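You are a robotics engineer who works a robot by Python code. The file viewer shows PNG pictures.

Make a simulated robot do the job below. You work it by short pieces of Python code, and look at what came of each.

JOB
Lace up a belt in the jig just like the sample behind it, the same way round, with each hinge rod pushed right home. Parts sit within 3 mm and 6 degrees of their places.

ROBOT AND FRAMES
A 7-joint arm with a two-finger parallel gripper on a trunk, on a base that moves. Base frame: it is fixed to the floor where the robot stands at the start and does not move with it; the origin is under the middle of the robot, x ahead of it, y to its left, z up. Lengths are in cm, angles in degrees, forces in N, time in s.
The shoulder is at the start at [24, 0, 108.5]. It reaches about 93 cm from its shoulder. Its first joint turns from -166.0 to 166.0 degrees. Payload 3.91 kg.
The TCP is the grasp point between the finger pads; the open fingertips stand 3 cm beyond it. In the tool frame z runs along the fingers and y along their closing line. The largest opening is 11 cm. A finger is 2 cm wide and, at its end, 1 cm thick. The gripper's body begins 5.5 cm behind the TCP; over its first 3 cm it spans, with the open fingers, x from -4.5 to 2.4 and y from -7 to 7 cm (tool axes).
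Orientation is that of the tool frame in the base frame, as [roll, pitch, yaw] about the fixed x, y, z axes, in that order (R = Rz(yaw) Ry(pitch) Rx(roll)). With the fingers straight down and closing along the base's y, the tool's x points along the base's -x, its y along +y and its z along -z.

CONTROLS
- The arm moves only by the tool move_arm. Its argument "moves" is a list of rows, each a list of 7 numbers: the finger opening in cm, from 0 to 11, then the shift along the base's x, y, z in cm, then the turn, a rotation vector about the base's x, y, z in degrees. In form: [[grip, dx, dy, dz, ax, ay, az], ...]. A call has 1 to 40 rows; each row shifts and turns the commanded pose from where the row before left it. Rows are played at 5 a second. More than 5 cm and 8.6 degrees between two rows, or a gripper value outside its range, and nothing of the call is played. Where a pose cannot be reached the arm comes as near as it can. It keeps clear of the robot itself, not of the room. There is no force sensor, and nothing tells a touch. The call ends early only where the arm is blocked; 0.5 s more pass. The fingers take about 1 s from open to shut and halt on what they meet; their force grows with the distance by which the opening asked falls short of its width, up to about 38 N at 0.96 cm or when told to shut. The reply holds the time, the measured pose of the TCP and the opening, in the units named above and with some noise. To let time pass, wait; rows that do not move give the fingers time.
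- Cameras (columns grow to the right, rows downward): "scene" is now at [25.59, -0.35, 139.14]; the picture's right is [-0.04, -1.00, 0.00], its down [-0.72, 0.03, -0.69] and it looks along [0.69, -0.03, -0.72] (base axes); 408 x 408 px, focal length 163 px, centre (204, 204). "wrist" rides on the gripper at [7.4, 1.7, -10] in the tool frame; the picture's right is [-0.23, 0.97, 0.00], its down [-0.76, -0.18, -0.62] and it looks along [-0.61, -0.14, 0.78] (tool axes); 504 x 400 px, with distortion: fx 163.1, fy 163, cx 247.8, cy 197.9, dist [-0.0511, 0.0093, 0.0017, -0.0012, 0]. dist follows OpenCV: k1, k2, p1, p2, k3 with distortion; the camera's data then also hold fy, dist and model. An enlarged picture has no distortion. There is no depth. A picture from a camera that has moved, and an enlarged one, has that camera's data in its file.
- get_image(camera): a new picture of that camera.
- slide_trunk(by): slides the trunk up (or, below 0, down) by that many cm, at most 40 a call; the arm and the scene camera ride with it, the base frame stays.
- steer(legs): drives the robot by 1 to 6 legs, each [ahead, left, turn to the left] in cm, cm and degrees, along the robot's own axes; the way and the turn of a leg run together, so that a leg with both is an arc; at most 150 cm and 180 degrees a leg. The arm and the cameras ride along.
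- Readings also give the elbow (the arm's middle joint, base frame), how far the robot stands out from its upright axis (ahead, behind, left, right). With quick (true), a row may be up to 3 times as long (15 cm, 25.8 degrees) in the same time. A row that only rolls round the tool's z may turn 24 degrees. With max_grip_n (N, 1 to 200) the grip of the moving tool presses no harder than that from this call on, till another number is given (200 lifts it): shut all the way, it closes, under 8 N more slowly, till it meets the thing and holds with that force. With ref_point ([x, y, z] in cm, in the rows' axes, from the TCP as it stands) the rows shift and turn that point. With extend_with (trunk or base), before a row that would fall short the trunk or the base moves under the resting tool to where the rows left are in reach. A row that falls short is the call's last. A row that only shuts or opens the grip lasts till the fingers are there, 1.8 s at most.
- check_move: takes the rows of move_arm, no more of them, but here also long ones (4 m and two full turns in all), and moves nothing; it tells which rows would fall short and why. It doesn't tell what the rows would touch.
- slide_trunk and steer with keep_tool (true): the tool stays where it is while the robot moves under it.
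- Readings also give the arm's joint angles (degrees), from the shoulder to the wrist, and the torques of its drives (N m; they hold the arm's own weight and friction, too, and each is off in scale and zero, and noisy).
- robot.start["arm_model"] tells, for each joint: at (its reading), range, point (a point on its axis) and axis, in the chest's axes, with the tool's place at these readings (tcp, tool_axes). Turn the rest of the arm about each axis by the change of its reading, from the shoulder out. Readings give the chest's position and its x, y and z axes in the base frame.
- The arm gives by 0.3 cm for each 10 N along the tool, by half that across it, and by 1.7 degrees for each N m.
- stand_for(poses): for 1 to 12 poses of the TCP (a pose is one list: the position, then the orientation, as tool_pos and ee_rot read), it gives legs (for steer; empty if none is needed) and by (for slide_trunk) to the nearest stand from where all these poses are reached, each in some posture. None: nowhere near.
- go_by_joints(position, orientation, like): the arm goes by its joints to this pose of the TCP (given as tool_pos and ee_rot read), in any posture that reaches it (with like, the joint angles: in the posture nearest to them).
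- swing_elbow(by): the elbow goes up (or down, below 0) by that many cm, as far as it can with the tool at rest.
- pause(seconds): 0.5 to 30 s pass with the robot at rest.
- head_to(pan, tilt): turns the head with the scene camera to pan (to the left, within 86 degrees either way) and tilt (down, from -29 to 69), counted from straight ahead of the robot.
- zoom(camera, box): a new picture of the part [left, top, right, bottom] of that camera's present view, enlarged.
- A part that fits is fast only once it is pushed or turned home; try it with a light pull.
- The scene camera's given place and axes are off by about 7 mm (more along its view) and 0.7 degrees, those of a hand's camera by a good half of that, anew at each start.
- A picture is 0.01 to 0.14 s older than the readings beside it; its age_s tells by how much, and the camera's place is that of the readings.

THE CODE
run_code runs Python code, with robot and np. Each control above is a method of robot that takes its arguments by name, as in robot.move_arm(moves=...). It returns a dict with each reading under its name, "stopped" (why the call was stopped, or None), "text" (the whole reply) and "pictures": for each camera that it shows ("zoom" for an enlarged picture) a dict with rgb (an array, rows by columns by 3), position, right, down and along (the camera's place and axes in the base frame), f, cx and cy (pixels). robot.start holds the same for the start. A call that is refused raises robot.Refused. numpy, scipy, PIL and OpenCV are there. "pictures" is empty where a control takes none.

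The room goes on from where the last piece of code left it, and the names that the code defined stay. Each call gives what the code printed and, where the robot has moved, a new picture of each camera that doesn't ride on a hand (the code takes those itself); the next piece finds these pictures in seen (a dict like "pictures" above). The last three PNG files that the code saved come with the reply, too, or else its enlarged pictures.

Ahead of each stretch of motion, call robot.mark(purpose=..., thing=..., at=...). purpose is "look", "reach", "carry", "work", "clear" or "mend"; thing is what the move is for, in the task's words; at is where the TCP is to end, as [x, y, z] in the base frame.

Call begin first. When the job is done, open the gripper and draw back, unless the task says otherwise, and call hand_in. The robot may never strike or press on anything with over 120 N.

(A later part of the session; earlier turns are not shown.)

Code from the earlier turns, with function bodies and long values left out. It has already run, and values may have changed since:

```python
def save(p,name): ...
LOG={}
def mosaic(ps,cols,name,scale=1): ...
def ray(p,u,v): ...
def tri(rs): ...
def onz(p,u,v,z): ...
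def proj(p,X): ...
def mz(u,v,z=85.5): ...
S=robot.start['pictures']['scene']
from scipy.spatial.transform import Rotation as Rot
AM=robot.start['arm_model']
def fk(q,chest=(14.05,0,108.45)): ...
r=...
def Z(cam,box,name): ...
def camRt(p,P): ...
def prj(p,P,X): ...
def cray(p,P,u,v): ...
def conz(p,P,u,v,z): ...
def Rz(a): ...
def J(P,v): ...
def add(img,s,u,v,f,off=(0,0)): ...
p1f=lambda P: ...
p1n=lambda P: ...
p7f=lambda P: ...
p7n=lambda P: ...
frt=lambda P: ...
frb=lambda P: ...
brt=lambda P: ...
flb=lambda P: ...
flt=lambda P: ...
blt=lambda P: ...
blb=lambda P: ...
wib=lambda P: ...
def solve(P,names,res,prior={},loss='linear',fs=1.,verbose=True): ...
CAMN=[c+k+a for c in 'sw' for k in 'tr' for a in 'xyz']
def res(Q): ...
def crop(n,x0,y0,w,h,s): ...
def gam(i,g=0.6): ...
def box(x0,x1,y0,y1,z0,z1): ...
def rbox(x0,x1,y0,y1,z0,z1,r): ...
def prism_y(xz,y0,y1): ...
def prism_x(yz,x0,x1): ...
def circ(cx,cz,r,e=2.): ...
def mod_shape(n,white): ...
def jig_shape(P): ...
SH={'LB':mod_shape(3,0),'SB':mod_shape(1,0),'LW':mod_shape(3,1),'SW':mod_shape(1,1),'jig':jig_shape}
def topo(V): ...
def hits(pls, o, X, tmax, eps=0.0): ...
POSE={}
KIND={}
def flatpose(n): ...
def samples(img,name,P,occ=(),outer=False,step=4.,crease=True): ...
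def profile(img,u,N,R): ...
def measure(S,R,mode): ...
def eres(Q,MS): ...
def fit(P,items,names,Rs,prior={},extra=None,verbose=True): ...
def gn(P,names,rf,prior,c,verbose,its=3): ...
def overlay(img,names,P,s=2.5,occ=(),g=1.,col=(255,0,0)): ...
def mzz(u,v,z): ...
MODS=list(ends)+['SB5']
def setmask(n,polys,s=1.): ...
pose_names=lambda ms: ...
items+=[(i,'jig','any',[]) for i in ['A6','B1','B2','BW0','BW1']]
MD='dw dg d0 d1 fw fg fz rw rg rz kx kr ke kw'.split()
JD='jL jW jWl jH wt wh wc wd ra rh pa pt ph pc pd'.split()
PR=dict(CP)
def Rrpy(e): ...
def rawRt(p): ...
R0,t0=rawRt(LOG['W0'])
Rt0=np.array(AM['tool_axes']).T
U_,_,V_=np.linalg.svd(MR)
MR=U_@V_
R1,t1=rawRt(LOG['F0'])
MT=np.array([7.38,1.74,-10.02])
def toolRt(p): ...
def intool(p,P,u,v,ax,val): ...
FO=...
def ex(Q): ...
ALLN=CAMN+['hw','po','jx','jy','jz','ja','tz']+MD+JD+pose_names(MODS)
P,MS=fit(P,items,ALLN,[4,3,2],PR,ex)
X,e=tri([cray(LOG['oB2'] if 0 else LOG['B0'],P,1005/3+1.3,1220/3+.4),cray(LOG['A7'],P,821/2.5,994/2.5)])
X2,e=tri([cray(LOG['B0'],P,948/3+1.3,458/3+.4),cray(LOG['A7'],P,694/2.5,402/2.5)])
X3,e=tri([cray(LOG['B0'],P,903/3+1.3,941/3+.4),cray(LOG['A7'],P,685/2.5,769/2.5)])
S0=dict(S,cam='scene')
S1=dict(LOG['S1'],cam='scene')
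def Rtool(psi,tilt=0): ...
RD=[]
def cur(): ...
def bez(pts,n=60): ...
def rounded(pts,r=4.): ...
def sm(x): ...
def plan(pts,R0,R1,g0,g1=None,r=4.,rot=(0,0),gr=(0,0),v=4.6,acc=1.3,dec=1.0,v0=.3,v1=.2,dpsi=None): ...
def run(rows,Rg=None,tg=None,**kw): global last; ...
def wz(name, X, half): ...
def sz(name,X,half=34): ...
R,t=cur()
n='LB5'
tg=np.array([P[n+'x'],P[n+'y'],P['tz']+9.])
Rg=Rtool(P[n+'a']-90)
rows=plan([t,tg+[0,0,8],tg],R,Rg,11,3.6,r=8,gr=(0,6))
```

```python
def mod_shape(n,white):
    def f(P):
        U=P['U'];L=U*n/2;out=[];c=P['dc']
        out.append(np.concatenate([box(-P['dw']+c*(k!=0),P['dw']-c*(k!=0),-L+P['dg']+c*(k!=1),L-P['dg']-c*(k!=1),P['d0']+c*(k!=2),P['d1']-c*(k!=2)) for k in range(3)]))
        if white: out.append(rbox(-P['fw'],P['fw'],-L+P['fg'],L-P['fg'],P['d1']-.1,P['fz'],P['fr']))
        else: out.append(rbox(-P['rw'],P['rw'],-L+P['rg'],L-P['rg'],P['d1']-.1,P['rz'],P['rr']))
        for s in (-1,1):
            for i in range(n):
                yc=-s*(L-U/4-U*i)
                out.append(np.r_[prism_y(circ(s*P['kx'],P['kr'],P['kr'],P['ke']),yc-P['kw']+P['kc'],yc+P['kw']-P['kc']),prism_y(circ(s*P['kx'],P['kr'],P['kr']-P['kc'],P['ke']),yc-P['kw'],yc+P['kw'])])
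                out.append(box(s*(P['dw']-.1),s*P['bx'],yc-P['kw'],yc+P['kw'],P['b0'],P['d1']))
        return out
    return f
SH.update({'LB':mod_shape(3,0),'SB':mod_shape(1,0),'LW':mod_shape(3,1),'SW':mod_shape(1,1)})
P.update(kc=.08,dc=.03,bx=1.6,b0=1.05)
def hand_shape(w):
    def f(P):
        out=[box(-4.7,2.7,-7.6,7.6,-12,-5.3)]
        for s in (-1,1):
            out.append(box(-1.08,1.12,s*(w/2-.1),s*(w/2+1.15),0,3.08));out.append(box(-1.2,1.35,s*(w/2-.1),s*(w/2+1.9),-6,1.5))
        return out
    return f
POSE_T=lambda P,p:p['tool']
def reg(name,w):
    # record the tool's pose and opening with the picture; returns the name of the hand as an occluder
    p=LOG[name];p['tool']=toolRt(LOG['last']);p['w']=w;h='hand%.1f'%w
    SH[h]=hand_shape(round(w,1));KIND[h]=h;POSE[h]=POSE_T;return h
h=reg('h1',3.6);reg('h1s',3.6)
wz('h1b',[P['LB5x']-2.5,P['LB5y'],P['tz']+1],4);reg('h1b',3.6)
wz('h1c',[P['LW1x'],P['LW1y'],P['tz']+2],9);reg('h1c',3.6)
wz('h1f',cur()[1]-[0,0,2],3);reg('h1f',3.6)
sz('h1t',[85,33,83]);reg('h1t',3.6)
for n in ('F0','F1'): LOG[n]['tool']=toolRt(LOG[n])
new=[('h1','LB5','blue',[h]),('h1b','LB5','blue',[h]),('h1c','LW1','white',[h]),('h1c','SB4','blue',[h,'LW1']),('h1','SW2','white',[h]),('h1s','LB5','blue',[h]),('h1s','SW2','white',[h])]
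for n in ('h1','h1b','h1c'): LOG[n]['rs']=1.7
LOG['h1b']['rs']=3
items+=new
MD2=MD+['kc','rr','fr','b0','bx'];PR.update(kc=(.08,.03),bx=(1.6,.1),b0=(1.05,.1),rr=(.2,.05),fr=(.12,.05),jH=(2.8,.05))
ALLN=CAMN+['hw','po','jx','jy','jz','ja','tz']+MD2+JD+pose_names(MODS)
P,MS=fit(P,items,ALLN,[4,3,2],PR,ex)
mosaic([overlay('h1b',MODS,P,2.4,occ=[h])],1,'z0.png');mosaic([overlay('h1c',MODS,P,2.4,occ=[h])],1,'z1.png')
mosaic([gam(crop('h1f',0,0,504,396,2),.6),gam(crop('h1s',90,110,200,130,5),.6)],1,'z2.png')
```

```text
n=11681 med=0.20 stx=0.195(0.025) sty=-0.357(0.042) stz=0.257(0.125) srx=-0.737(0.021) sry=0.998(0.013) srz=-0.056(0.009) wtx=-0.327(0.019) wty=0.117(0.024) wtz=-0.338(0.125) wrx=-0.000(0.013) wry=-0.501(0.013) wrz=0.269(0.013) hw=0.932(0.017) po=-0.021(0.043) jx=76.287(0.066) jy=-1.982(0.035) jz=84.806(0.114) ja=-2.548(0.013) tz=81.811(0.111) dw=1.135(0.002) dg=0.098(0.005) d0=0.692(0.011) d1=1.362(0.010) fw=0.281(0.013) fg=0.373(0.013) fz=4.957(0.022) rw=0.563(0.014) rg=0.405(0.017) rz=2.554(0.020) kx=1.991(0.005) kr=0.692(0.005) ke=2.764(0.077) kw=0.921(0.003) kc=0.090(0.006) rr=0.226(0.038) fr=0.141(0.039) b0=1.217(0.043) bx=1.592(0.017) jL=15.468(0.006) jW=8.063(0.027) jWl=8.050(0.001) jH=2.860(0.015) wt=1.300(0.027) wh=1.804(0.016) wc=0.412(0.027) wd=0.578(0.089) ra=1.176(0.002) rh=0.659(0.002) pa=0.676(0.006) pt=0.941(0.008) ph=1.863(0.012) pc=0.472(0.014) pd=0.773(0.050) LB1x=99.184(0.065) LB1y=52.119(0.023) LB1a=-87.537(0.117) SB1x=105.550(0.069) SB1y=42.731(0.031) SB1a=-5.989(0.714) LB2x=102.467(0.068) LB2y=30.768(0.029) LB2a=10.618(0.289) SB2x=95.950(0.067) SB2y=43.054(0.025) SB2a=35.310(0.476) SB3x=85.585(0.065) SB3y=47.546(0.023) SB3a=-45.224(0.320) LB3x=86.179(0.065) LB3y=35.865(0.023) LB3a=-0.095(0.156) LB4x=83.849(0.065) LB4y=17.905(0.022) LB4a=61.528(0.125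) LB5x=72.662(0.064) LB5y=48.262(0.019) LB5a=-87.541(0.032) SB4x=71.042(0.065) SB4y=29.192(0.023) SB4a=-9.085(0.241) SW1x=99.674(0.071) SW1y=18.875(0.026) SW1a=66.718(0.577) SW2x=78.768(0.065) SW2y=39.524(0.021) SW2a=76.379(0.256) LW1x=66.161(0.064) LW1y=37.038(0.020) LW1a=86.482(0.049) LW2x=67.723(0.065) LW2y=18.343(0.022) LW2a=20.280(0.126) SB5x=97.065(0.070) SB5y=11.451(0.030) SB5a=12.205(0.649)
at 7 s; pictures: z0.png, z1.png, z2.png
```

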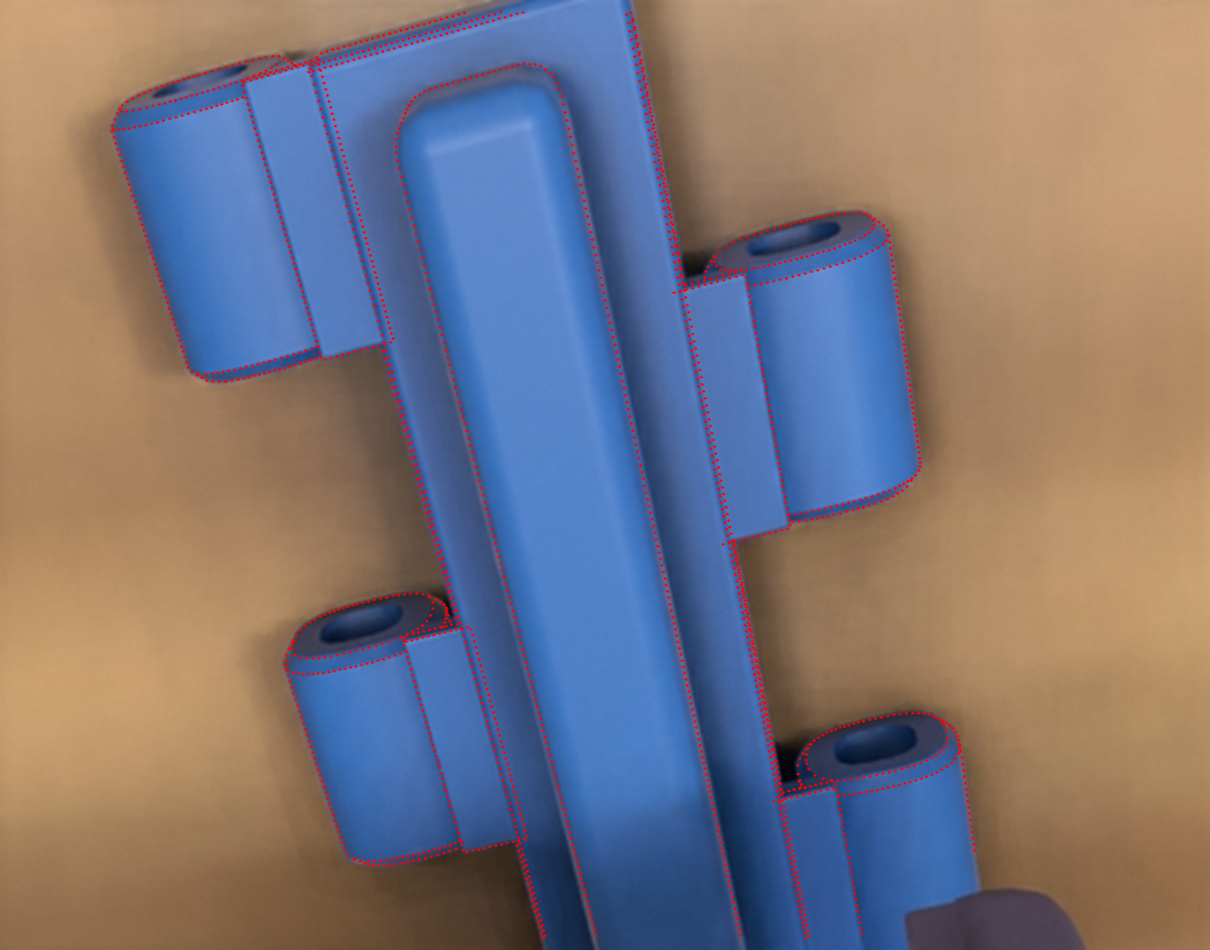

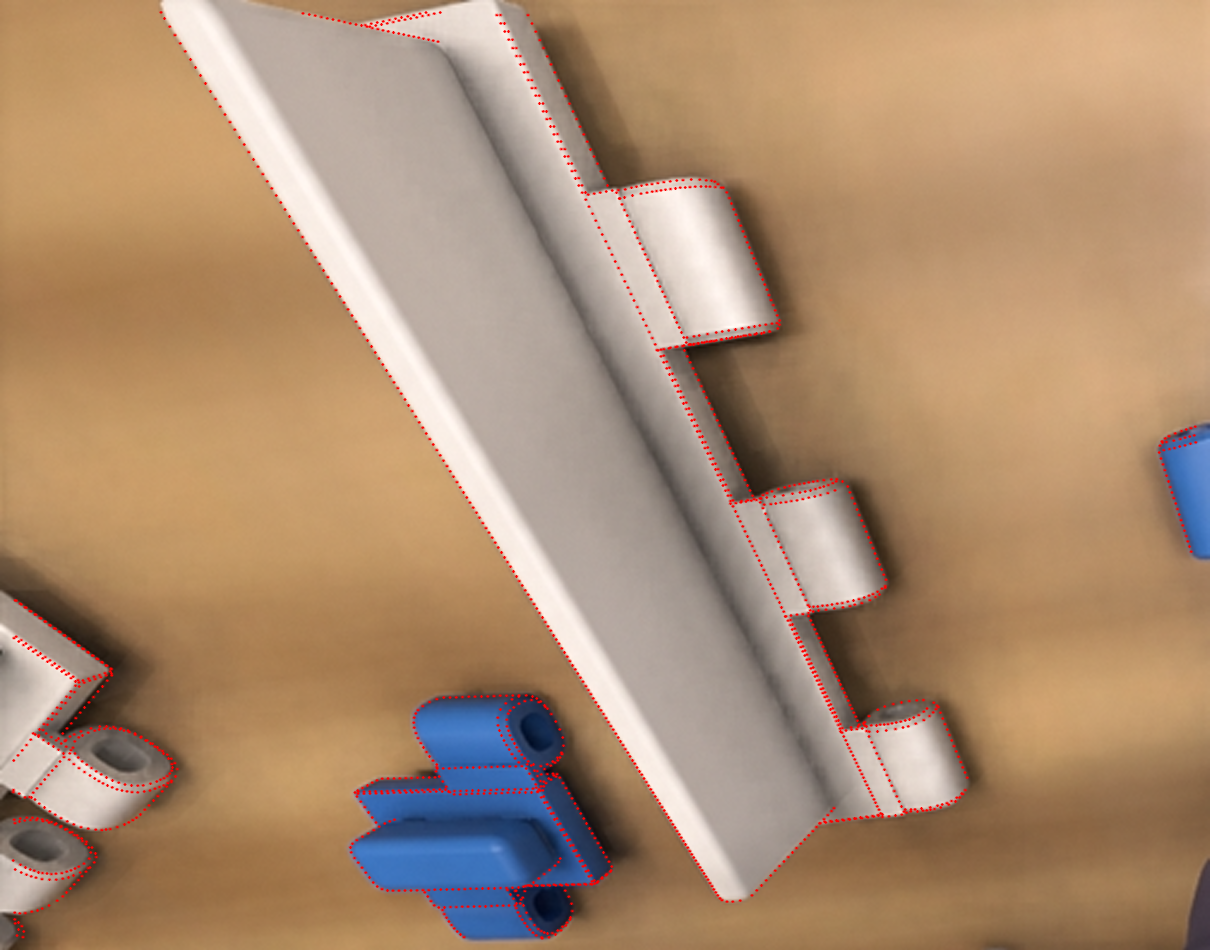

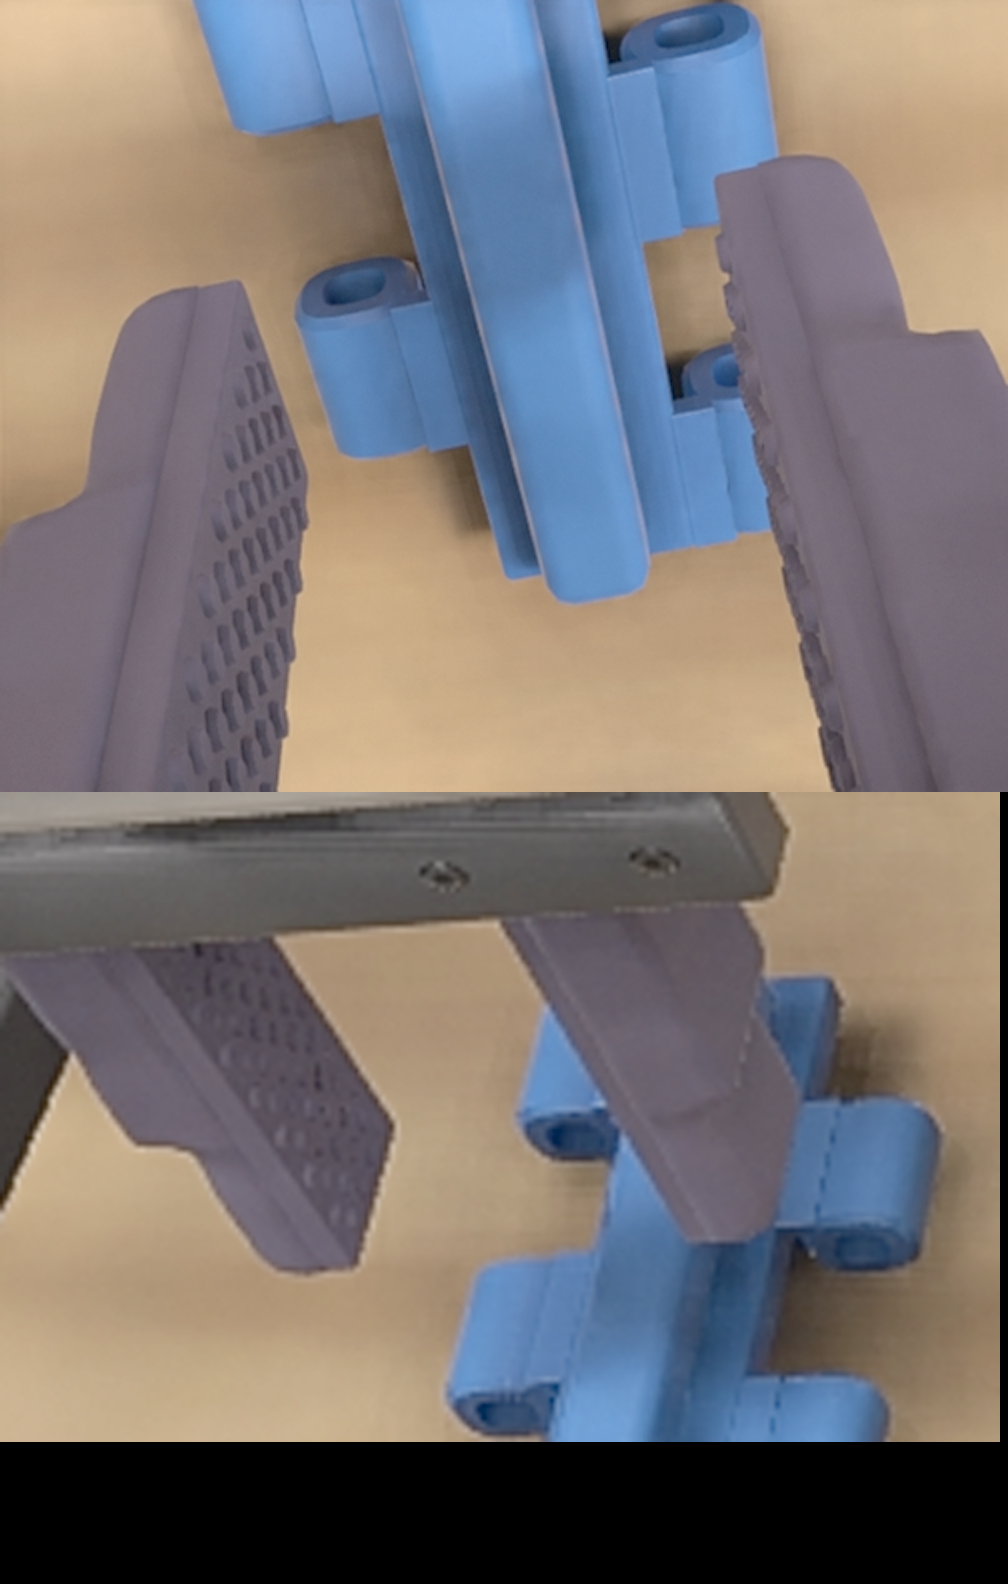

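```python
FO+=[('h1f',241/2,281/2,1,-1,3.6),('h1f',308/2,470/2,-1,-1,3.6),('h1f',715/2,175/2,1,1,3.6),('h1s',90+357/5,110+476/5,1,1,3.6),('h1s',90+393/5,110+338/5,-1,1,3.6),('h1s',90+690/5,110+449/5,1,-1,3.6)]
def ex(Q):
    r=[(Q['jz']-Q['jH']-Q['tz'])/.01]
    for n,u,v,sx,sy,w in FO:
        R,t=LOG[n]['tool'];r+=list((prj(LOG[n],Q,R@[sx*Q['hw'],sy*(w/2+Q['po']),3.]+t)-[u,v])/(1.5 if LOG[n]['cam']=='wrist' else .7))
    return np.array(r)
print(ex(P).round(1))
PR['po']=(.05,.1);PR['jH']=(2.8,.05)
P,MS=fit(P,items,ALLN,[10,5,3,2],PR,ex)
print(ex(P).round(1))
```

```text
[13.6 -0.4 -0.2 -1.3  1.  -0.1 -0.1  0.3 -0.   1.6 -1.1  1.4  0.9 -4.2
  1.  -1.1  0.2 -0.5 -0.  -6.4  1. ]
n=11927 med=0.20 stx=0.158(0.023) sty=-0.307(0.046) stz=0.384(0.159) srx=-0.720(0.020) sry=0.997(0.013) srz=-0.055(0.009) wtx=-0.288(0.025) wty=0.096(0.028) wtz=-0.217(0.157) wrx=-0.000(0.013) wry=-0.497(0.014) wrz=0.265(0.013) hw=0.925(0.015) po=-0.035(0.041) jx=76.351(0.085) jy=-1.949(0.035) jz=84.695(0.142) ja=-2.550(0.013) tz=81.705(0.139) dw=1.135(0.002) dg=0.099(0.005) d0=0.694(0.011) d1=1.366(0.010) fw=0.280(0.014) fg=0.375(0.013) fz=4.956(0.022) rw=0.562(0.014) rg=0.408(0.017) rz=2.557(0.020) kx=1.989(0.005) kr=0.694(0.005) ke=2.770(0.077) kw=0.920(0.003) kc=0.091(0.006) rr=0.225(0.038) fr=0.135(0.041) b0=1.205(0.047) bx=1.587(0.015) jL=15.466(0.006) jW=8.060(0.030) jWl=8.050(0.001) jH=2.859(0.015) wt=1.300(0.029) wh=1.788(0.016) wc=0.175(0.030) wd=0.576(0.100) ra=1.179(0.002) rh=0.659(0.002) pa=0.669(0.006) pt=0.941(0.008) ph=1.862(0.011) pc=0.472(0.014) pd=0.652(0.018) LB1x=99.252(0.083) LB1y=52.152(0.020) LB1a=-87.530(0.117) SB1x=105.621(0.085) SB1y=42.765(0.028) SB1a=-6.041(0.686) LB2x=102.538(0.085) LB2y=30.799(0.026) LB2a=10.580(0.292) SB2x=96.017(0.084) SB2y=43.087(0.023) SB2a=35.251(0.487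) SB3x=85.651(0.083) SB3y=47.578(0.020) SB3a=-45.251(0.321) LB3x=86.244(0.083) LB3y=35.898(0.019) LB3a=-0.069(0.157) LB4x=83.914(0.083) LB4y=17.937(0.019) LB4a=61.539(0.123) LB5x=72.726(0.082) LB5y=48.290(0.015) LB5a=-87.531(0.032) SB4x=71.107(0.083) SB4y=29.223(0.020) SB4a=-9.125(0.234) SW1x=99.745(0.087) SW1y=18.909(0.024) SW1a=66.754(0.581) SW2x=78.832(0.083) SW2y=39.555(0.017) SW2a=76.387(0.258) LW1x=66.226(0.082) LW1y=37.067(0.016) LW1a=86.487(0.049) LW2x=67.788(0.083) LW2y=18.374(0.019) LW2a=20.284(0.126) SB5x=97.131(0.087) SB5y=11.487(0.028) SB5a=12.204(0.651)
[13.1 -2.9  0.1 -3.7  1.3 -0.4 -0.3  0.  -0.1 -0.  -1.  -0.1  1.  -5.8
  1.1 -1.4  0.1 -0.8  0.  -7.2  0.9]
at 7 s; pictures: none, as the robot has not moved
```

```python
P['po2']=.1;PR['po2']=(.1,.3);PR['po']=(.05,.3)
def ex(Q):
    r=[(Q['jz']-Q['jH']-Q['tz'])/.1]
    for n,u,v,sx,sy,w in FO:
        R,t=LOG[n]['tool'];r+=list((prj(LOG[n],Q,R@[sx*Q['hw'],sy*(w/2+Q['po' if w>10 else 'po2']),3.]+t)-[u,v])/(1.5 if LOG[n]['cam']=='wrist' else .7))
    return np.array(r)
ALLN=CAMN+['hw','po','po2','jx','jy','jz','ja','tz']+MD2+JD+pose_names(MODS)
P,MS=fit(P,items,ALLN,[10,5,3,2],PR,ex,verbose=False)
print(ex(P).round(1));print({k:round(P[k],3) for k in ALLN[:20]+['LB5x','LB5y','LB5a']})
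for a,b in ((2,3),(0,5)):
    X,e=tri([cray(LOG[f[0]],P,f[1],f[2]) for f in (FO[4+a],FO[4+b])]);R,t=LOG['h1f']['tool'];print((X-t)@R,e)
print(np.mean([(np.array(tc)-tp)@Rrpy(e) for tp,e,(Rc,tc) in RD],0))
```

```text
[ 1.2  0.9 -0.4 -0.1  0.9 -0.1 -0.1  0.3  0.1 -0.2 -0.7 -0.2  1.3 -0.6
  0.3 -6.1 -0.1 -5.4  0.2 -9.6  0.5]
{'stx': 0.237, 'sty': -0.29, 'stz': 0.559, 'srx': -0.746, 'sry': 0.99, 'srz': -0.052, 'wtx': -0.34, 'wty': 0.074, 'wtz': -0.037, 'wrx': 0.002, 'wry': -0.494, 'wrz': 0.269, 'hw': 0.914, 'po': -0.146, 'po2': 0.004, 'jx': 76.446, 'jy': -2.025, 'jz': 84.52, 'ja': -2.533, 'tz': 81.546, 'LB5x': 72.811, 'LB5y': 48.223, 'LB5a': -87.535}
[0.62189145 1.83067059 3.55128535] [np.float64(0.020869886138142082), np.float64(0.020869886138149347)]
[ 0.5925449  -1.9498509   3.56799922] [np.float64(0.018974314657191467), np.float64(0.018974314657197334)]
[  7.48110701   1.59333502 -10.2369586 ]
at 7 s; pictures: none, as the robot has not moved
```

```python
def fit(P,items,names,Rs,prior={},extra=None,verbose=True):
    for it,R in enumerate(Rs):
        MS=[]
        for img,name,mode,occ in items:
            S=samples(img,name,P,occ,outer=mode in('blue','white','yellow'))
            if S is not None:
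                S=measure(S,R*LOG[img].get('rs',1),mode)
                if len(S['d']): MS.append(S)
        rf=(lambda Q:eres(Q,MS)) if extra is None else (lambda Q:np.r_[eres(Q,MS),extra(Q)])
        c=np.concatenate([np.full(len(S['d']),max(.5,R/5)*LOG[S['img']].get('rs',1)) for S in MS]+([np.full(len(extra(P)),50.)] if extra else []))
        P=gn(P,names,rf,prior,c,verbose and it==len(Rs)-1)
    return P,MS
P,MS=fit(P,items,ALLN,[4,3,2],PR,ex,verbose=False)
print(ex(P).round(1));print({k:round(P[k],3) for k in ALLN[:20]+['LB5x','LB5y','LB5a']})
for a,b in ((2,3),(0,5)):
    X,e=tri([cray(LOG[f[0]],P,f[1],f[2]) for f in (FO[4+a],FO[4+b])]);R,t=LOG['h1f']['tool'];print((X-t)@R,e)
```

```text
[ 1.1  0.9 -0.1 -0.5  0.4 -0.1  0.2  0.4 -0.6 -0.4 -0.3 -0.7  0.8 -0.4
  0.6 -0.4  0.6  0.2  0.3 -1.   1. ]
{'stx': 0.205, 'sty': -0.447, 'stz': -0.018, 'srx': -0.755, 'sry': 0.99, 'srz': -0.052, 'wtx': -0.348, 'wty': 0.167, 'wtz': -0.628, 'wrx': 0.004, 'wry': -0.503, 'wrz': 0.276, 'hw': 0.937, 'po': 0.069, 'po2': 0.081, 'jx': 76.154, 'jy': -1.983, 'jz': 85.039, 'ja': -2.528, 'tz': 82.063, 'LB5x': 72.52, 'LB5y': 48.267, 'LB5a': -87.547}
[0.91127396 1.88894229 3.03311237] [np.float64(0.0208461316931494), np.float64(0.02084613169314364)]
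[ 0.88281052 -1.89209573  3.04900504] [np.float64(0.019172377938119236), np.float64(0.0191723779381047)]
at 7 s; pictures: none, as the robot has not moved
```

```python
PR['po']=(.075,.02);PR['po2']=(.075,.02)
GZ={'B':4.58,'W':4.9}
def grasp_rows(n,psi,g0):
    R,t=cur();tg=np.array([P[n+'x'],P[n+'y'],P['tz']+GZ[n[1]]]);Rg=Rtool(psi)
    rows=plan([t,tg+[0,0,min(2.5,(t[2]-tg[2])*.6)],tg],R,Rg,g0,2.4 if n[1]=='B' else 2.0,r=1.5,rot=(0,1.5),v=1.8,acc=.6,dec=.4,v1=.1)
    return rows,Rg,tg
n='LB5';rows,Rg,tg=grasp_rows(n,P[n+'a']-90,3.6)
robot.mark(purpose='reach',thing='long blue module for row 1',at=list(map(float,tg)))
run(rows+[[0,0,0,0,0,0,0]],Rg,tg,max_grip_n=25)
wz('g1',cur()[1]-[2,0,3.5],7);h=reg('g1',last['gripper_width']);sz('g1s',tg-[0,0,3]);reg('g1s',last['gripper_width'])
mosaic([overlay('g1',[n],P,2.4,occ=[h])],1,'z0.png');mosaic([overlay('g1s',[n],P,2.4,occ=[h])],1,'z1.png')
```

```text
7 rows; stopped: None | tcp [72.55 48.39 86.65] read [72.56, 48.43, 86.55] [-180.0, -0.1, -177.8] grip 1.13 q [24.5, 90.1, -92.2, 121.0, -90.9, 88.1, -85.6] elbow [73.19, 12.35, 108.13] tq [-0.41, 12.67, 7.64, 0.42, -0.06, 0.0, -0.08]
   err [0.026 0.125 0.005] [-0.08  0.03 -0.24]
at 11 s; pictures: scene, z0.png, z1.png
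```

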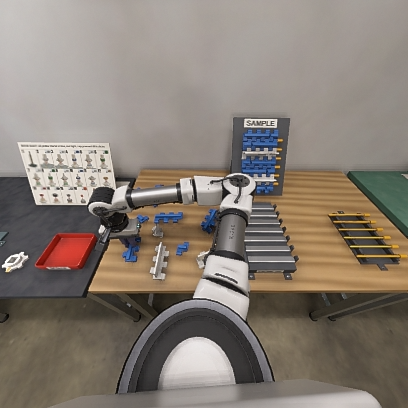

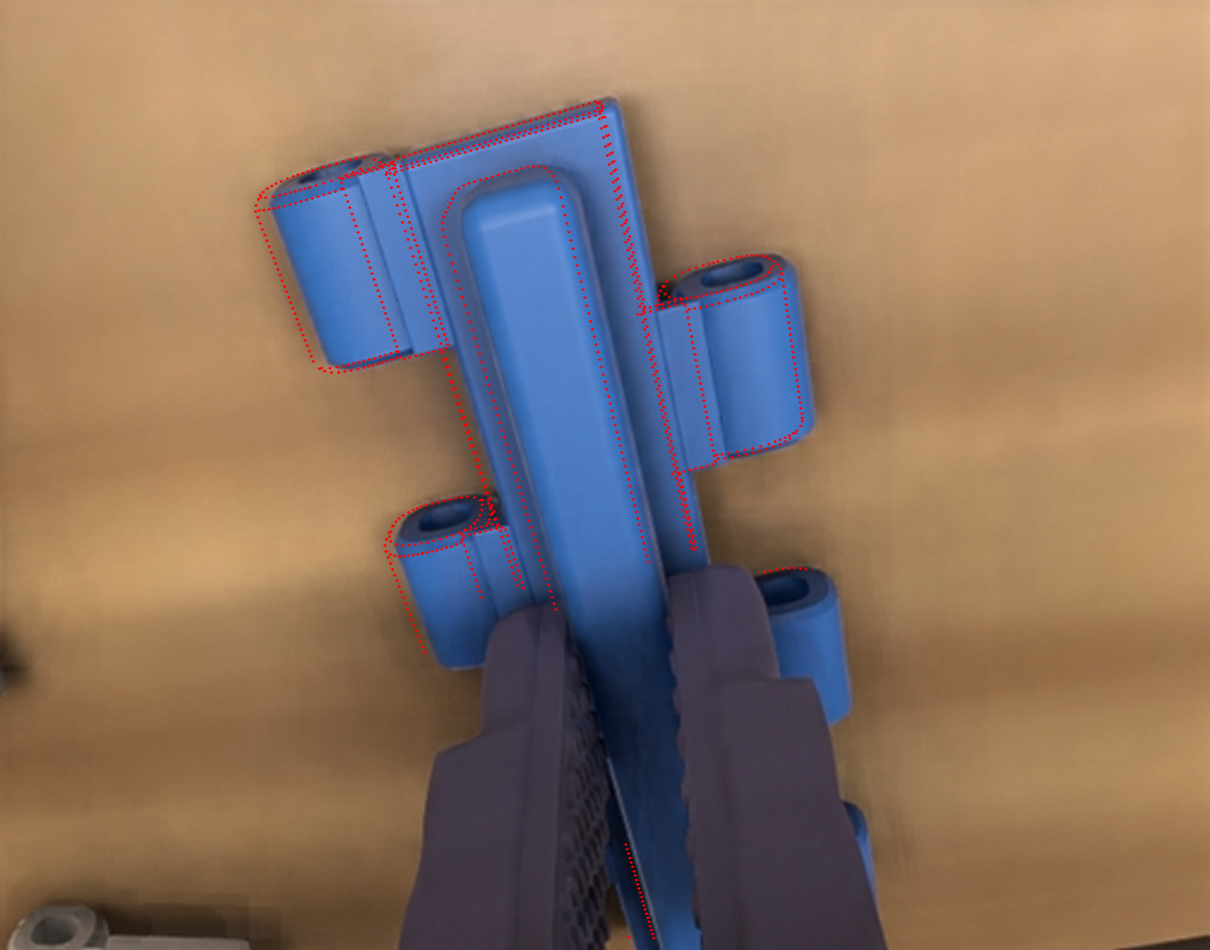

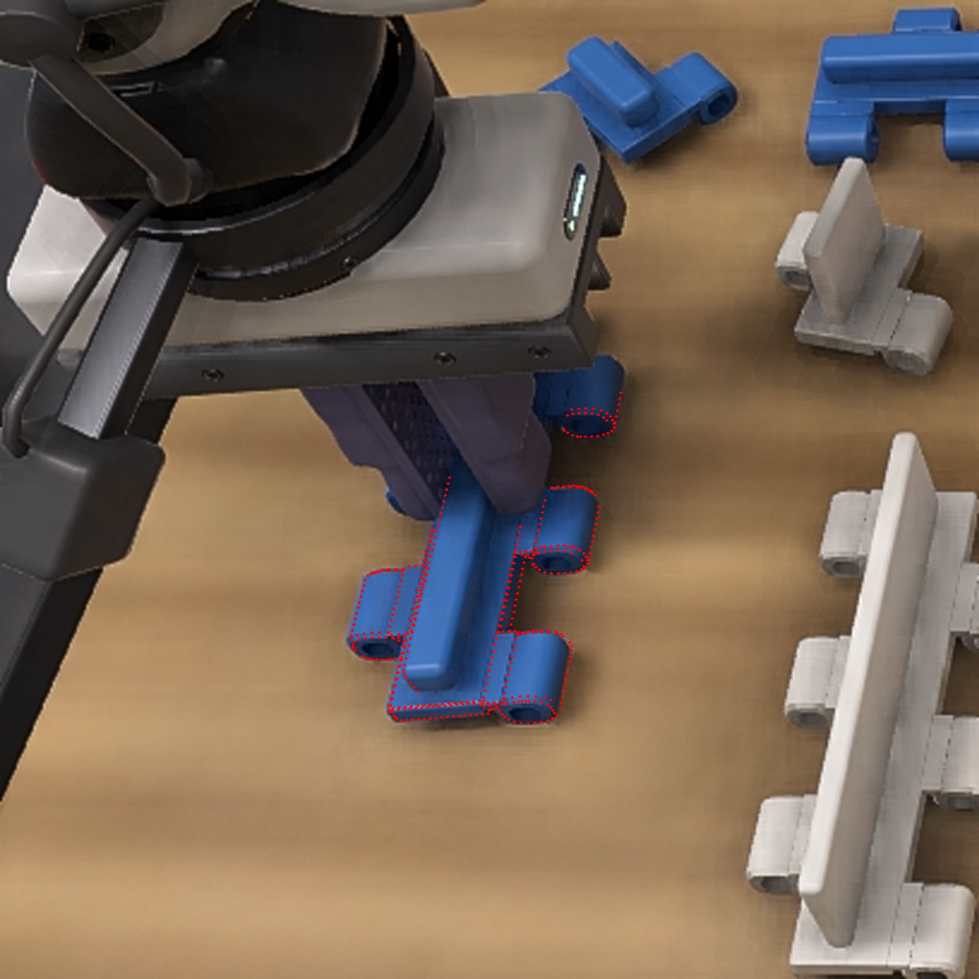

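```python
LOG['g1']['rs']=2.5
Q,_=fit(P,[('g1s','LB5','blue',[h])],pose_names(['LB5']),[4,2,2])
Q,_=fit(P,[('g1','LB5','blue',[h])],pose_names(['LB5']),[4,2,2])
Q,_=fit(P,[('g1s','SW2','white',[h]),('g1s','LW1','white',[h])],pose_names(['SW2','LW1']),[4,2,2])
print([round(P[k],3) for k in pose_names(['LB5','SW2','LW1'])])
wz('g1c',[P['LW1x'],P['LW1y'],P['tz']+2],7);reg('g1c',1.13);LOG['g1c']['rs']=2
Q,_=fit(P,[('g1c','LW1','white',[h])],pose_names(['LW1']),[4,2,2])
def held(kind):
    KIND['held']=kind
    def f(P,p):
        R,t=p['tool'];Rl=Rot.from_rotvec(np.radians([P['hrx'],P['hry'],P['hrz']])).as_matrix()@H0
        return R@Rl,t+R@[P['hx'],P['hy'],P['hz']]
    POSE['held']=f
H0=np.array([[0,1,0],[1,0,0],[0,0,-1.]])
HN=['hx','hy','hz','hrx','hry','hrz']
held('LB');P.update(hx=0,hy=0,hz=4.58,hrx=0,hry=0,hrz=0)
Q,_=fit(P,[('g1','held','blue',[h])],HN,[4,2,2])
Q,_=fit(P,[('g1s','held','blue',[h])],HN[:2]+HN[5:],[4,2,2])
print(LOG['g1']['position'],LOG['last']['position'],LOG['g1']['age_s'],LOG['g1s']['position'],LOG['h1s']['position'])
```

```text
n=103 med=0.12 LB5x=72.506(0.011) LB5y=48.305(0.018) LB5a=-87.885(0.235)
n=191 med=0.16 LB5x=72.541(0.003) LB5y=48.392(0.005) LB5a=-88.021(0.070)
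n=191 med=0.13 SW2x=78.620(0.023) SW2y=39.527(0.016) SW2a=76.624(0.620) LW1x=66.028(0.012) LW1y=37.034(0.008) LW1a=86.667(0.117)
[72.52, 48.267, -87.547, 78.621, 39.527, 76.464, 66.014, 37.042, 86.476]
n=278 med=0.08 LW1x=66.043(0.005) LW1y=37.119(0.003) LW1a=86.394(0.062)
n=185 med=0.24 hx=-0.003(0.007) hy=-0.007(0.009) hz=4.629(0.023) hrx=0.326(0.385) hry=0.225(0.303) hrz=0.325(0.095)
n=94 med=0.13 hx=0.047(0.012) hy=-0.085(0.018) hrz=0.123(0.249)
[65.11 49.86 96.67] [65.11 49.86 96.67] 0.039 [ 40.54  23.67 139.04] [ 40.54  23.67 139.04]
at 11 s; pictures: 092_zoom.png
```

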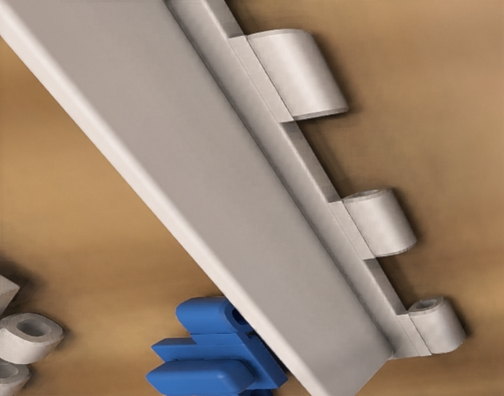

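```python
_cam0=camRt if '_cam0' not in globals() else _cam0
SK=['dx','dy','dz','ax','ay','az']
def stcorr(p,P):
    s=p.get('st')
    if s is None: return None
    return Rot.from_rotvec(np.radians([P[s+k] for k in SK[3:]])).as_matrix(),np.array([P[s+k] for k in SK[:3]]),p['tool'][1]
def camRt(p,P):
    R,t=_cam0(p,P);c=stcorr(p,P) if p['cam']=='wrist' else None
    if c is None: return R,t
    return c[0]@R,c[2]+c[1]+c[0]@(t-c[2])
def toolP(P,p):
    R,t=p['tool'];c=stcorr(p,P)
    return (R,t) if c is None else (c[0]@R,t+c[1])
POSE_T=toolP
def station(s,imgs,w):
    for k in SK: P.setdefault(s+k,0.);PR[s+k]=(0,.06 if k[0]=='d' else .1)
    for i in imgs: h=reg(i,w);LOG[i]['st']=s;LOG[i]['rs']=max(1,LOG[i]['f']/400) if LOG[i]['cam']=='wrist' else 1
    return h,[s+k for k in SK]
def held(name,kind,z):
    KIND[name]=kind
    def f(P,p):
        R,t=toolP(P,p);Rl=Rot.from_rotvec(np.radians([P[name+k] for k in SK[3:]])).as_matrix()@H0
        return R@Rl,t+R@[P[name+k] for k in SK[:3]]
    POSE[name]=f
    for k in SK: P[name+k]=0.
    P[name+'dz']=z
    PR.update({name+'dx':(0,.3),name+'dy':(0,.05),name+'dz':(z,.1),name+'ax':(0,.7),name+'ay':(0,1.),name+'az':(0,.7)})
    return [name+k for k in SK]
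def slot(row,kind):
    left=(kind[0]=='L')==(row%2==1);y=2. if kind[0]=='L' else 6.
    return np.array([(row-4)*4.,y if left else -y,0])
R,t=cur();Rg=Rtool(P['ja']+90);tg=J(P,slot(1,'LB')+[0,0,2.4+4.6])
rows=plan([t,[t[0],t[1],97],[71,24,98],[tg[0],tg[1],97.5],tg],R,Rg,0,r=[(6,8),12,(8,4)],rot=(3,3))
print(robot.check_move(moves=rows)['text'])
robot.mark(purpose='carry',thing='long blue module to row 1',at=list(map(float,tg-[0,0,2.4])))
run(rows,Rg,tg)
t=cur()[1];wz('p1',J(P,[-11,4,1]),9);wz('p1b',J(P,[-4,0,1]),10);wz('p1c',J(P,[-12,7,1]),4);sz('p1s',J(P,[-9,0,0]))
h,SN=station('s1',['p1','p1b','p1c','p1s'],1.13);HN=held('H1','LB',4.6)
mosaic([overlay('p1',['H1','jig'],P,2.4,occ=[h,'H1'],g=.7)],1,'z0.png');mosaic([overlay('p1b',['H1','jig'],P,2.4,occ=[h,'H1'],g=.7)],1,'z1.png');mosaic([overlay('p1s',['H1','jig'],P,2.4,occ=[h,'H1'])],1,'z2.png')
```

```text
Traceback (most recent call last):
  File "code24", line 34, in <module>
    rows=plan([t,[t[0],t[1],97],[71,24,98],[tg[0],tg[1],97.5],tg],R,Rg,0,r=[(6,8),12,(8,4)],rot=(3,3))
  File "code17", line 23, in plan
    C,ss=rounded(pts,r);L=ss[-1];g1=g0 if g1 is None else g1
         ~~~~~~~^^^^^^^
  File "code17", line 12, in rounded
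    pts=[np.asarray(p,float) for p in pts];out=[pts[0][None]];rs=r if np.ndim(r) else [r]*len(pts)
                                                                      ~~~~~~~^^^
ValueError: setting an array element with a sequence. The requested array has an inhomogeneous shape after 1 dimensions. The detected shape was (3,) + inhomogeneous part.
at 11 s; pictures: none, as the robot has not moved
```

```python
def rounded(pts,r=4.):
    pts=[np.asarray(p,float) for p in pts];out=[pts[0][None]];rs=r if isinstance(r,list) else [r]*len(pts)
    for i in range(1,len(pts)-1):
        a,b,c=pts[i-1:i+2];la,lc=np.linalg.norm(a-b),np.linalg.norm(c-b)
        ri=rs[i-1];ri=ri if isinstance(ri,tuple) else (ri,ri)
        ra=min(ri[0],la*(1 if i==1 else .5));rc=min(ri[1],lc*(1 if i==len(pts)-2 else .5))
        out.append(bez([b+(a-b)*ra/la,b,b+(c-b)*rc/lc],30))
    out.append(pts[-1][None]);C=np.concatenate(out)
    s=np.r_[0,np.cumsum(np.linalg.norm(np.diff(C,axis=0),axis=1))];k=np.r_[True,np.diff(s)>1e-9];C,s=C[k],s[k]
    ss=np.linspace(0,s[-1],600);return np.stack([np.interp(ss,s,C[:,j]) for j in range(3)],1),ss
def go(rows,purpose,thing,at,Rg=None,tg=None,**kw):
    c=robot.check_move(moves=rows)['text']
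    if 'every row is in reach' not in c: raise RuntimeError(c)
    robot.mark(purpose=purpose,thing=thing,at=[round(float(a),2) for a in at])
    return run(rows,Rg,tg,**kw)
rows=plan([t,[t[0],t[1],97],[71,24,98],[tg[0],tg[1],97.5],tg],R,Rg,0,r=[(6,8),12,(8,4)],rot=(3,3))
go(rows,'carry','long blue module to row 1',tg-[0,0,2.4],Rg,tg)
t=cur()[1];wz('p1',J(P,[-11,4,1]),9);wz('p1b',J(P,[-4,0,1]),10);wz('p1c',J(P,[-12,7,1]),4);sz('p1s',J(P,[-9,0,0]))
h,SN=station('s1',['p1','p1b','p1c','p1s'],1.13);HN=held('H1','LB',4.6)
mosaic([overlay('p1',['H1','jig'],P,2.4,occ=[h,'H1'],g=.7)],1,'z0.png');mosaic([overlay('p1b',['H1','jig'],P,2.4,occ=[h,'H1'],g=.7)],1,'z1.png');mosaic([overlay('p1s',['H1','jig'],P,2.4,occ=[h,'H1'])],1,'z2.png')
```

```text
20 rows; stopped: None | tcp [64.26  0.47 91.81] read [64.26, 0.66, 91.92] [180.0, 0.1, 87.8] grip 1.13 q [109.5, 89.2, -82.7, 133.9, -85.6, 95.9, -63.1] elbow [30.38, -11.37, 108.3] tq [-0.14, 10.77, 6.64, 0.26, -0.09, -0.11, -0.08]
   err [ 0.009 -0.078 -0.226] [-0.19 -0.06  0.37]
at 15 s; pictures: scene, z0.png, z1.png, z2.png
```

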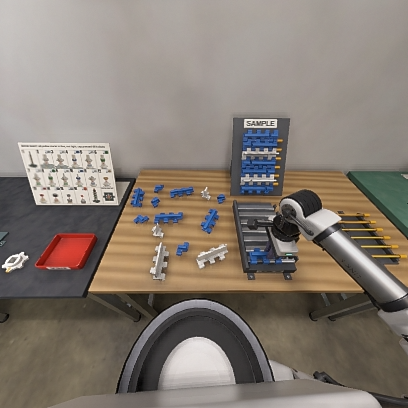

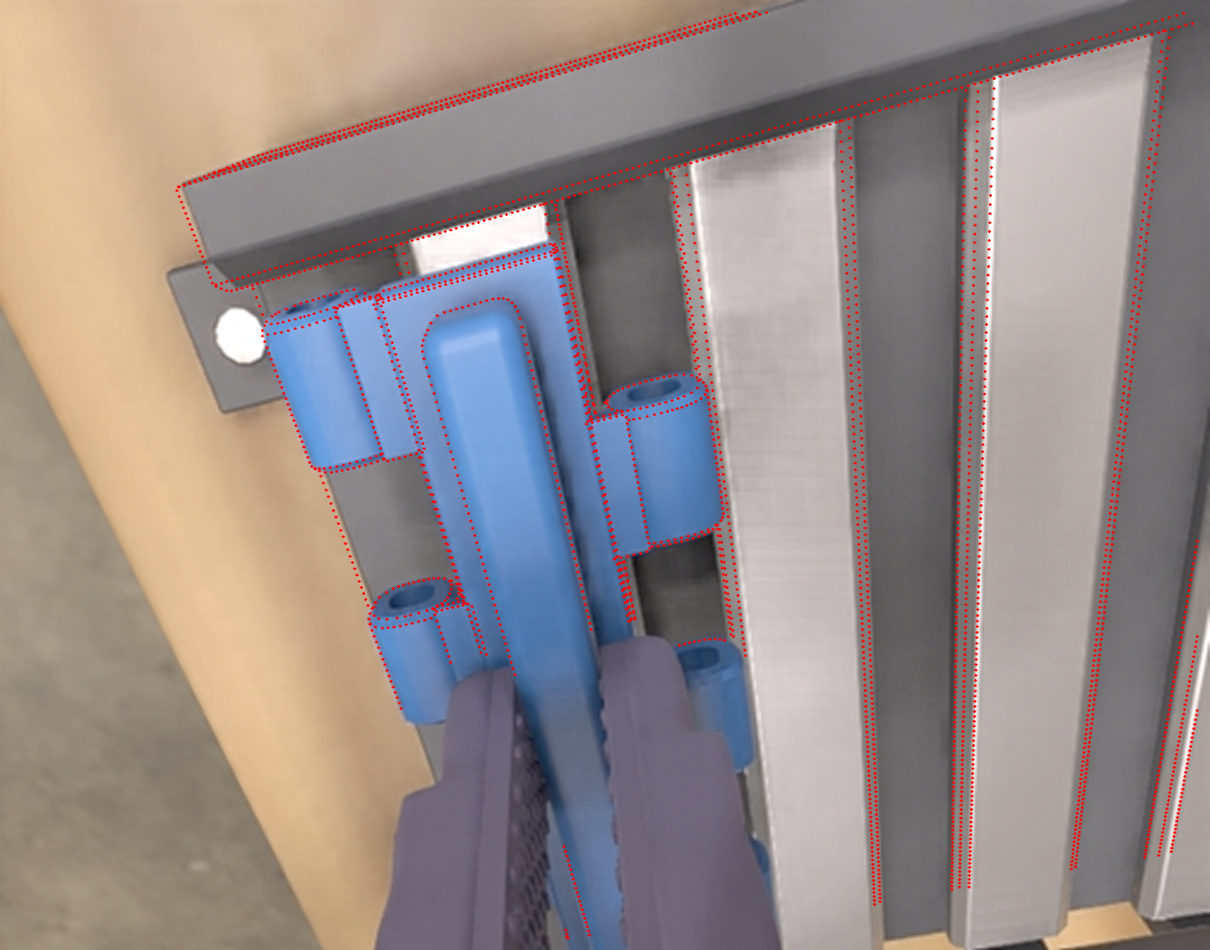

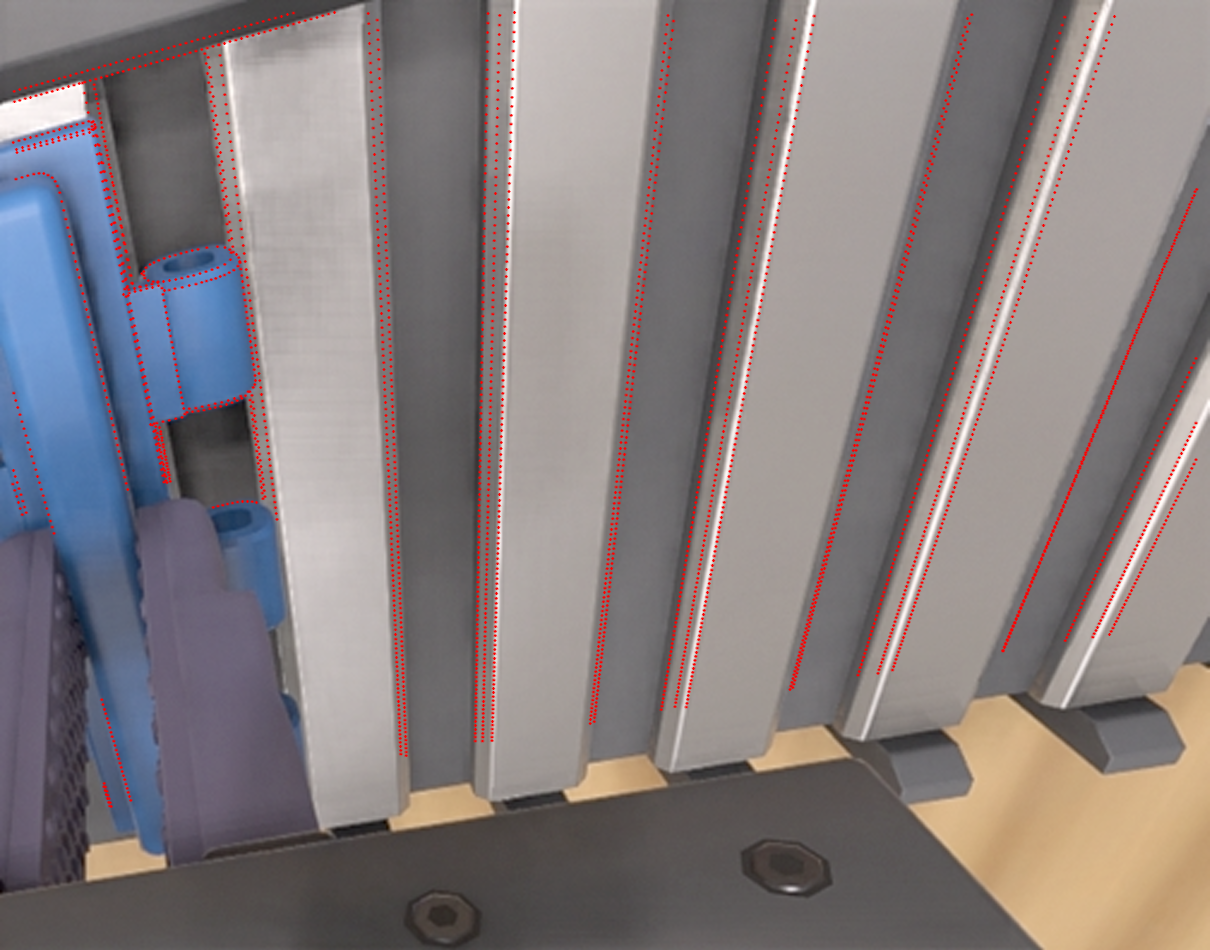

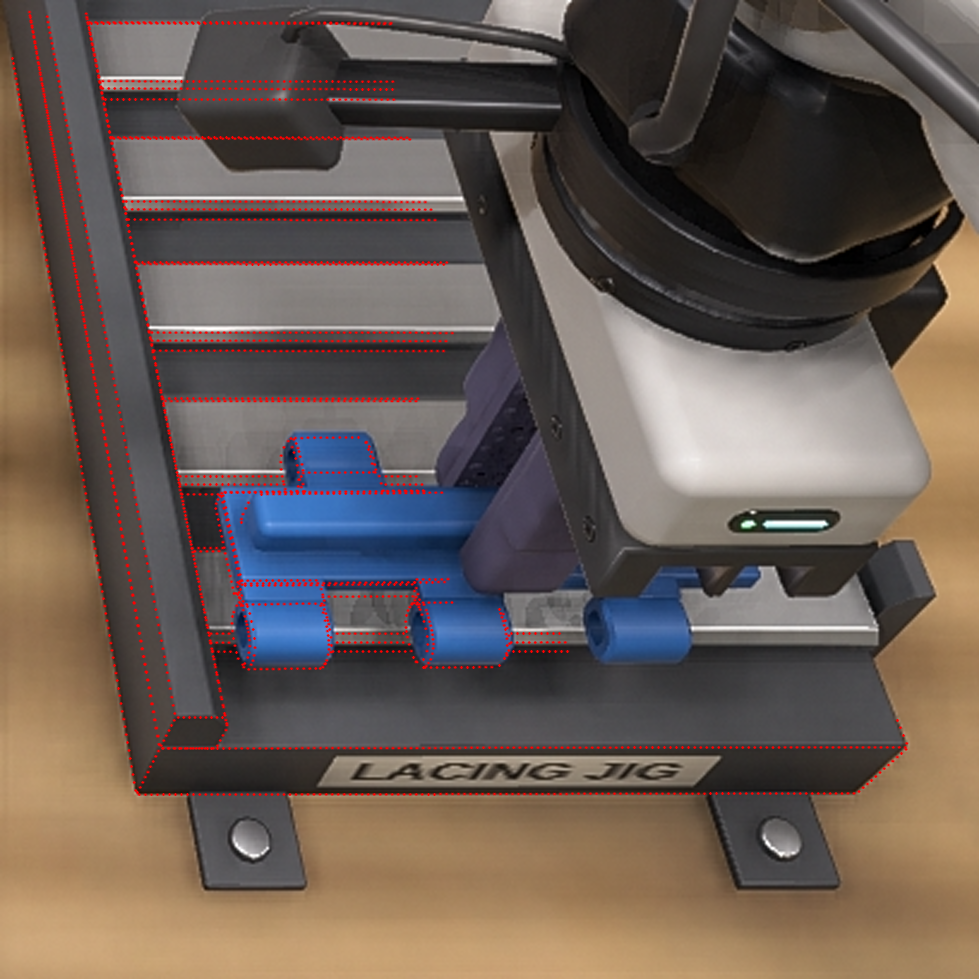

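```python
def hand_shape(w):
    def f(P):
        out=[box(-4.7,2.45,-7.3,7.3,-12,-5.48)]
        for s in (-1,1):
            out.append(box(-1.05,1.1,s*(w/2-.06),s*(w/2+1.15),0,3.06));out.append(box(-1.2,1.35,s*(w/2-.06),s*(w/2+1.9),-6,1.5))
        return out
    return f
SH['bulk']=lambda P:[box(2,10.8,-.8,4.2,-14.5,-8),box(-7,6,-7,7,-35,-10)];KIND['bulk']='bulk';POSE['bulk']=toolP
for k in list(SH):
    if k.startswith('hand'): SH[k]=hand_shape(float(k[4:]));POSE[k]=toolP
P.update(ra=1.22,rc=.25,rd=.4,wc=.4,wd=.7,wh=1.85)
PR.update(ra=(1.22,.03),rc=(.25,.05),rd=(.4,.1),rh=(.68,.03),wc=(.4,.1),wd=(.7,.2),wh=(1.85,.1))
wz('p1d',J(P,[2,-5,1]),7);station('s1',['p1d'],1.13)
_,SNh=station('s0',[],3.6)
for i in ('h1','h1b','h1c','h1s','h1f'): LOG[i]['st']='s0'
i1=[(i,'H1','blue',[h]) for i in ('p1','p1c')]+[('p1s','H1','blue',[h,'bulk'])]+[(i,'jig','any',[h,'H1']) for i in ('p1','p1b','p1c','p1d')]
Q,_=fit(P,i1,SN+HN,[5,3],PR);P=Q
JD2=JD+['rc','rd']
ALLN=CAMN+['hw','po','po2','jx','jy','jz','ja','tz']+MD2+JD2+pose_names(MODS)+SN+HN+SNh
items+=i1
P,MS=fit(P,items,ALLN,[3,2,2],PR,ex,verbose=False)
print({k:round(P[k],3) for k in ALLN if k[:2] not in('LB','SB','LW','SW')})
mosaic([overlay('p1',['H1','jig'],P,2.4,occ=[h,'H1'],g=.7)],1,'z0.png');mosaic([overlay('p1d',['jig'],P,2.4,occ=[h,'H1'],g=.7)],1,'z1.png')
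```

```text
Traceback (most recent call last):
  File "code26", line 15, in <module>
    _,SNh=station('s0',[],3.6)
          ~~~~~~~^^^^^^^^^^^^^
  File "code24", line 19, in station
    return h,[s+k for k in SK]
           ^
UnboundLocalError: cannot access local variable 'h' where it is not associated with a value
at 15 s; pictures: 104_zoom.png
```

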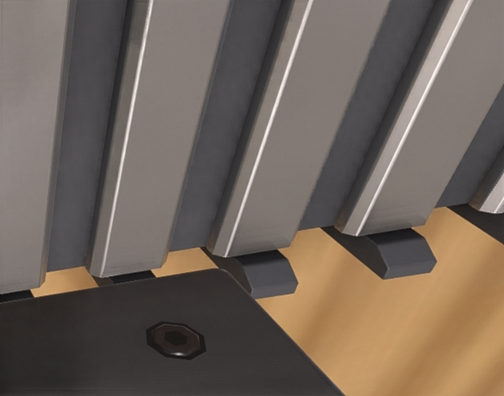

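```python
SNh=['s0'+k for k in SK]
for i in ('h1','h1b','h1c','h1s','h1f'): LOG[i]['st']='s0'
def ex(Q):
    r=[(Q['jz']-Q['jH']-Q['tz'])/.1]
    for n,u,v,sx,sy,w in FO:
        R,t=toolP(Q,LOG[n]);r+=list((prj(LOG[n],Q,R@[sx*Q['hw'],sy*(w/2+Q['po' if w>10 else 'po2']),3.]+t)-[u,v])/(1.5 if LOG[n]['cam']=='wrist' else .7))
    return np.array(r)
i1=[(i,'H1','blue',[h]) for i in ('p1','p1c')]+[('p1s','H1','blue',[h,'bulk'])]+[(i,'jig','any',[h,'H1']) for i in ('p1','p1b','p1c','p1d')]
Q,_=fit(P,i1,SN+HN,[5,3],PR);P=Q
JD2=JD+['rc','rd']
ALLN=CAMN+['hw','po','po2','jx','jy','jz','ja','tz']+MD2+JD2+pose_names(MODS)+SN+HN+SNh
items+=i1
P,MS=fit(P,items,ALLN,[3,2,2],PR,ex,verbose=False)
print({k:round(P[k],3) for k in ALLN if k[:2] not in('LB','SB','LW','SW')})
mosaic([overlay('p1',['H1','jig'],P,2.4,occ=[h,'H1'],g=.7)],1,'z0.png');mosaic([overlay('p1d',['jig'],P,2.4,occ=[h,'H1'],g=.7)],1,'z1.png')
```

```text
n=4592 med=0.62 s1dx=-0.074(0.003) s1dy=-0.081(0.002) s1dz=0.218(0.007) s1ax=0.991(0.020) s1ay=-0.432(0.023) s1az=0.050(0.010) H1dx=0.027(0.004) H1dy=0.014(0.007) H1dz=4.545(0.016) H1ax=0.161(0.259) H1ay=-0.419(0.208) H1az=-0.062(0.069)
{'stx': 0.113, 'sty': -0.198, 'stz': 0.04, 'srx': -0.661, 'sry': 0.942, 'srz': -0.051, 'wtx': -0.393, 'wty': 0.227, 'wtz': -0.645, 'wrx': 0.203, 'wry': -0.368, 'wrz': 0.287, 'hw': 0.938, 'po': 0.076, 'po2': 0.081, 'jx': 76.164, 'jy': -1.824, 'jz': 84.893, 'ja': -2.518, 'tz': 81.987, 'dw': 1.137, 'dg': 0.1, 'd0': 0.696, 'd1': 1.365, 'fw': 0.283, 'fg': 0.383, 'fz': 4.962, 'rw': 0.562, 'rg': 0.408, 'rz': 2.563, 'kx': 1.992, 'kr': 0.696, 'ke': 2.702, 'kw': 0.925, 'kc': 0.097, 'rr': 0.236, 'fr': 0.132, 'b0': 1.233, 'bx': 1.585, 'jL': 15.52, 'jW': 8.038, 'jWl': 8.05, 'jH': 2.848, 'wt': 1.289, 'wh': 1.857, 'wc': 0.427, 'wd': 0.633, 'ra': 1.224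, 'rh': 0.707, 'pa': 0.693, 'pt': 0.981, 'ph': 1.85, 'pc': 0.976, 'pd': 1.105, 'rc': 0.268, 'rd': 0.321, 's1dx': -0.045, 's1dy': 0.088, 's1dz': 0.097, 's1ax': 0.654, 's1ay': -0.167, 's1az': 0.018, 'H1dx': 0.033, 'H1dy': 0.002, 'H1dz': 4.574, 'H1ax': -0.009, 'H1ay': -0.048, 'H1az': -0.062, 's0dx': -0.09, 's0dy': 0.106, 's0dz': -0.076, 's0ax': 0.095, 's0ay': -0.045, 's0az': 0.077}
at 15 s; pictures: z0.png, z1.png
```

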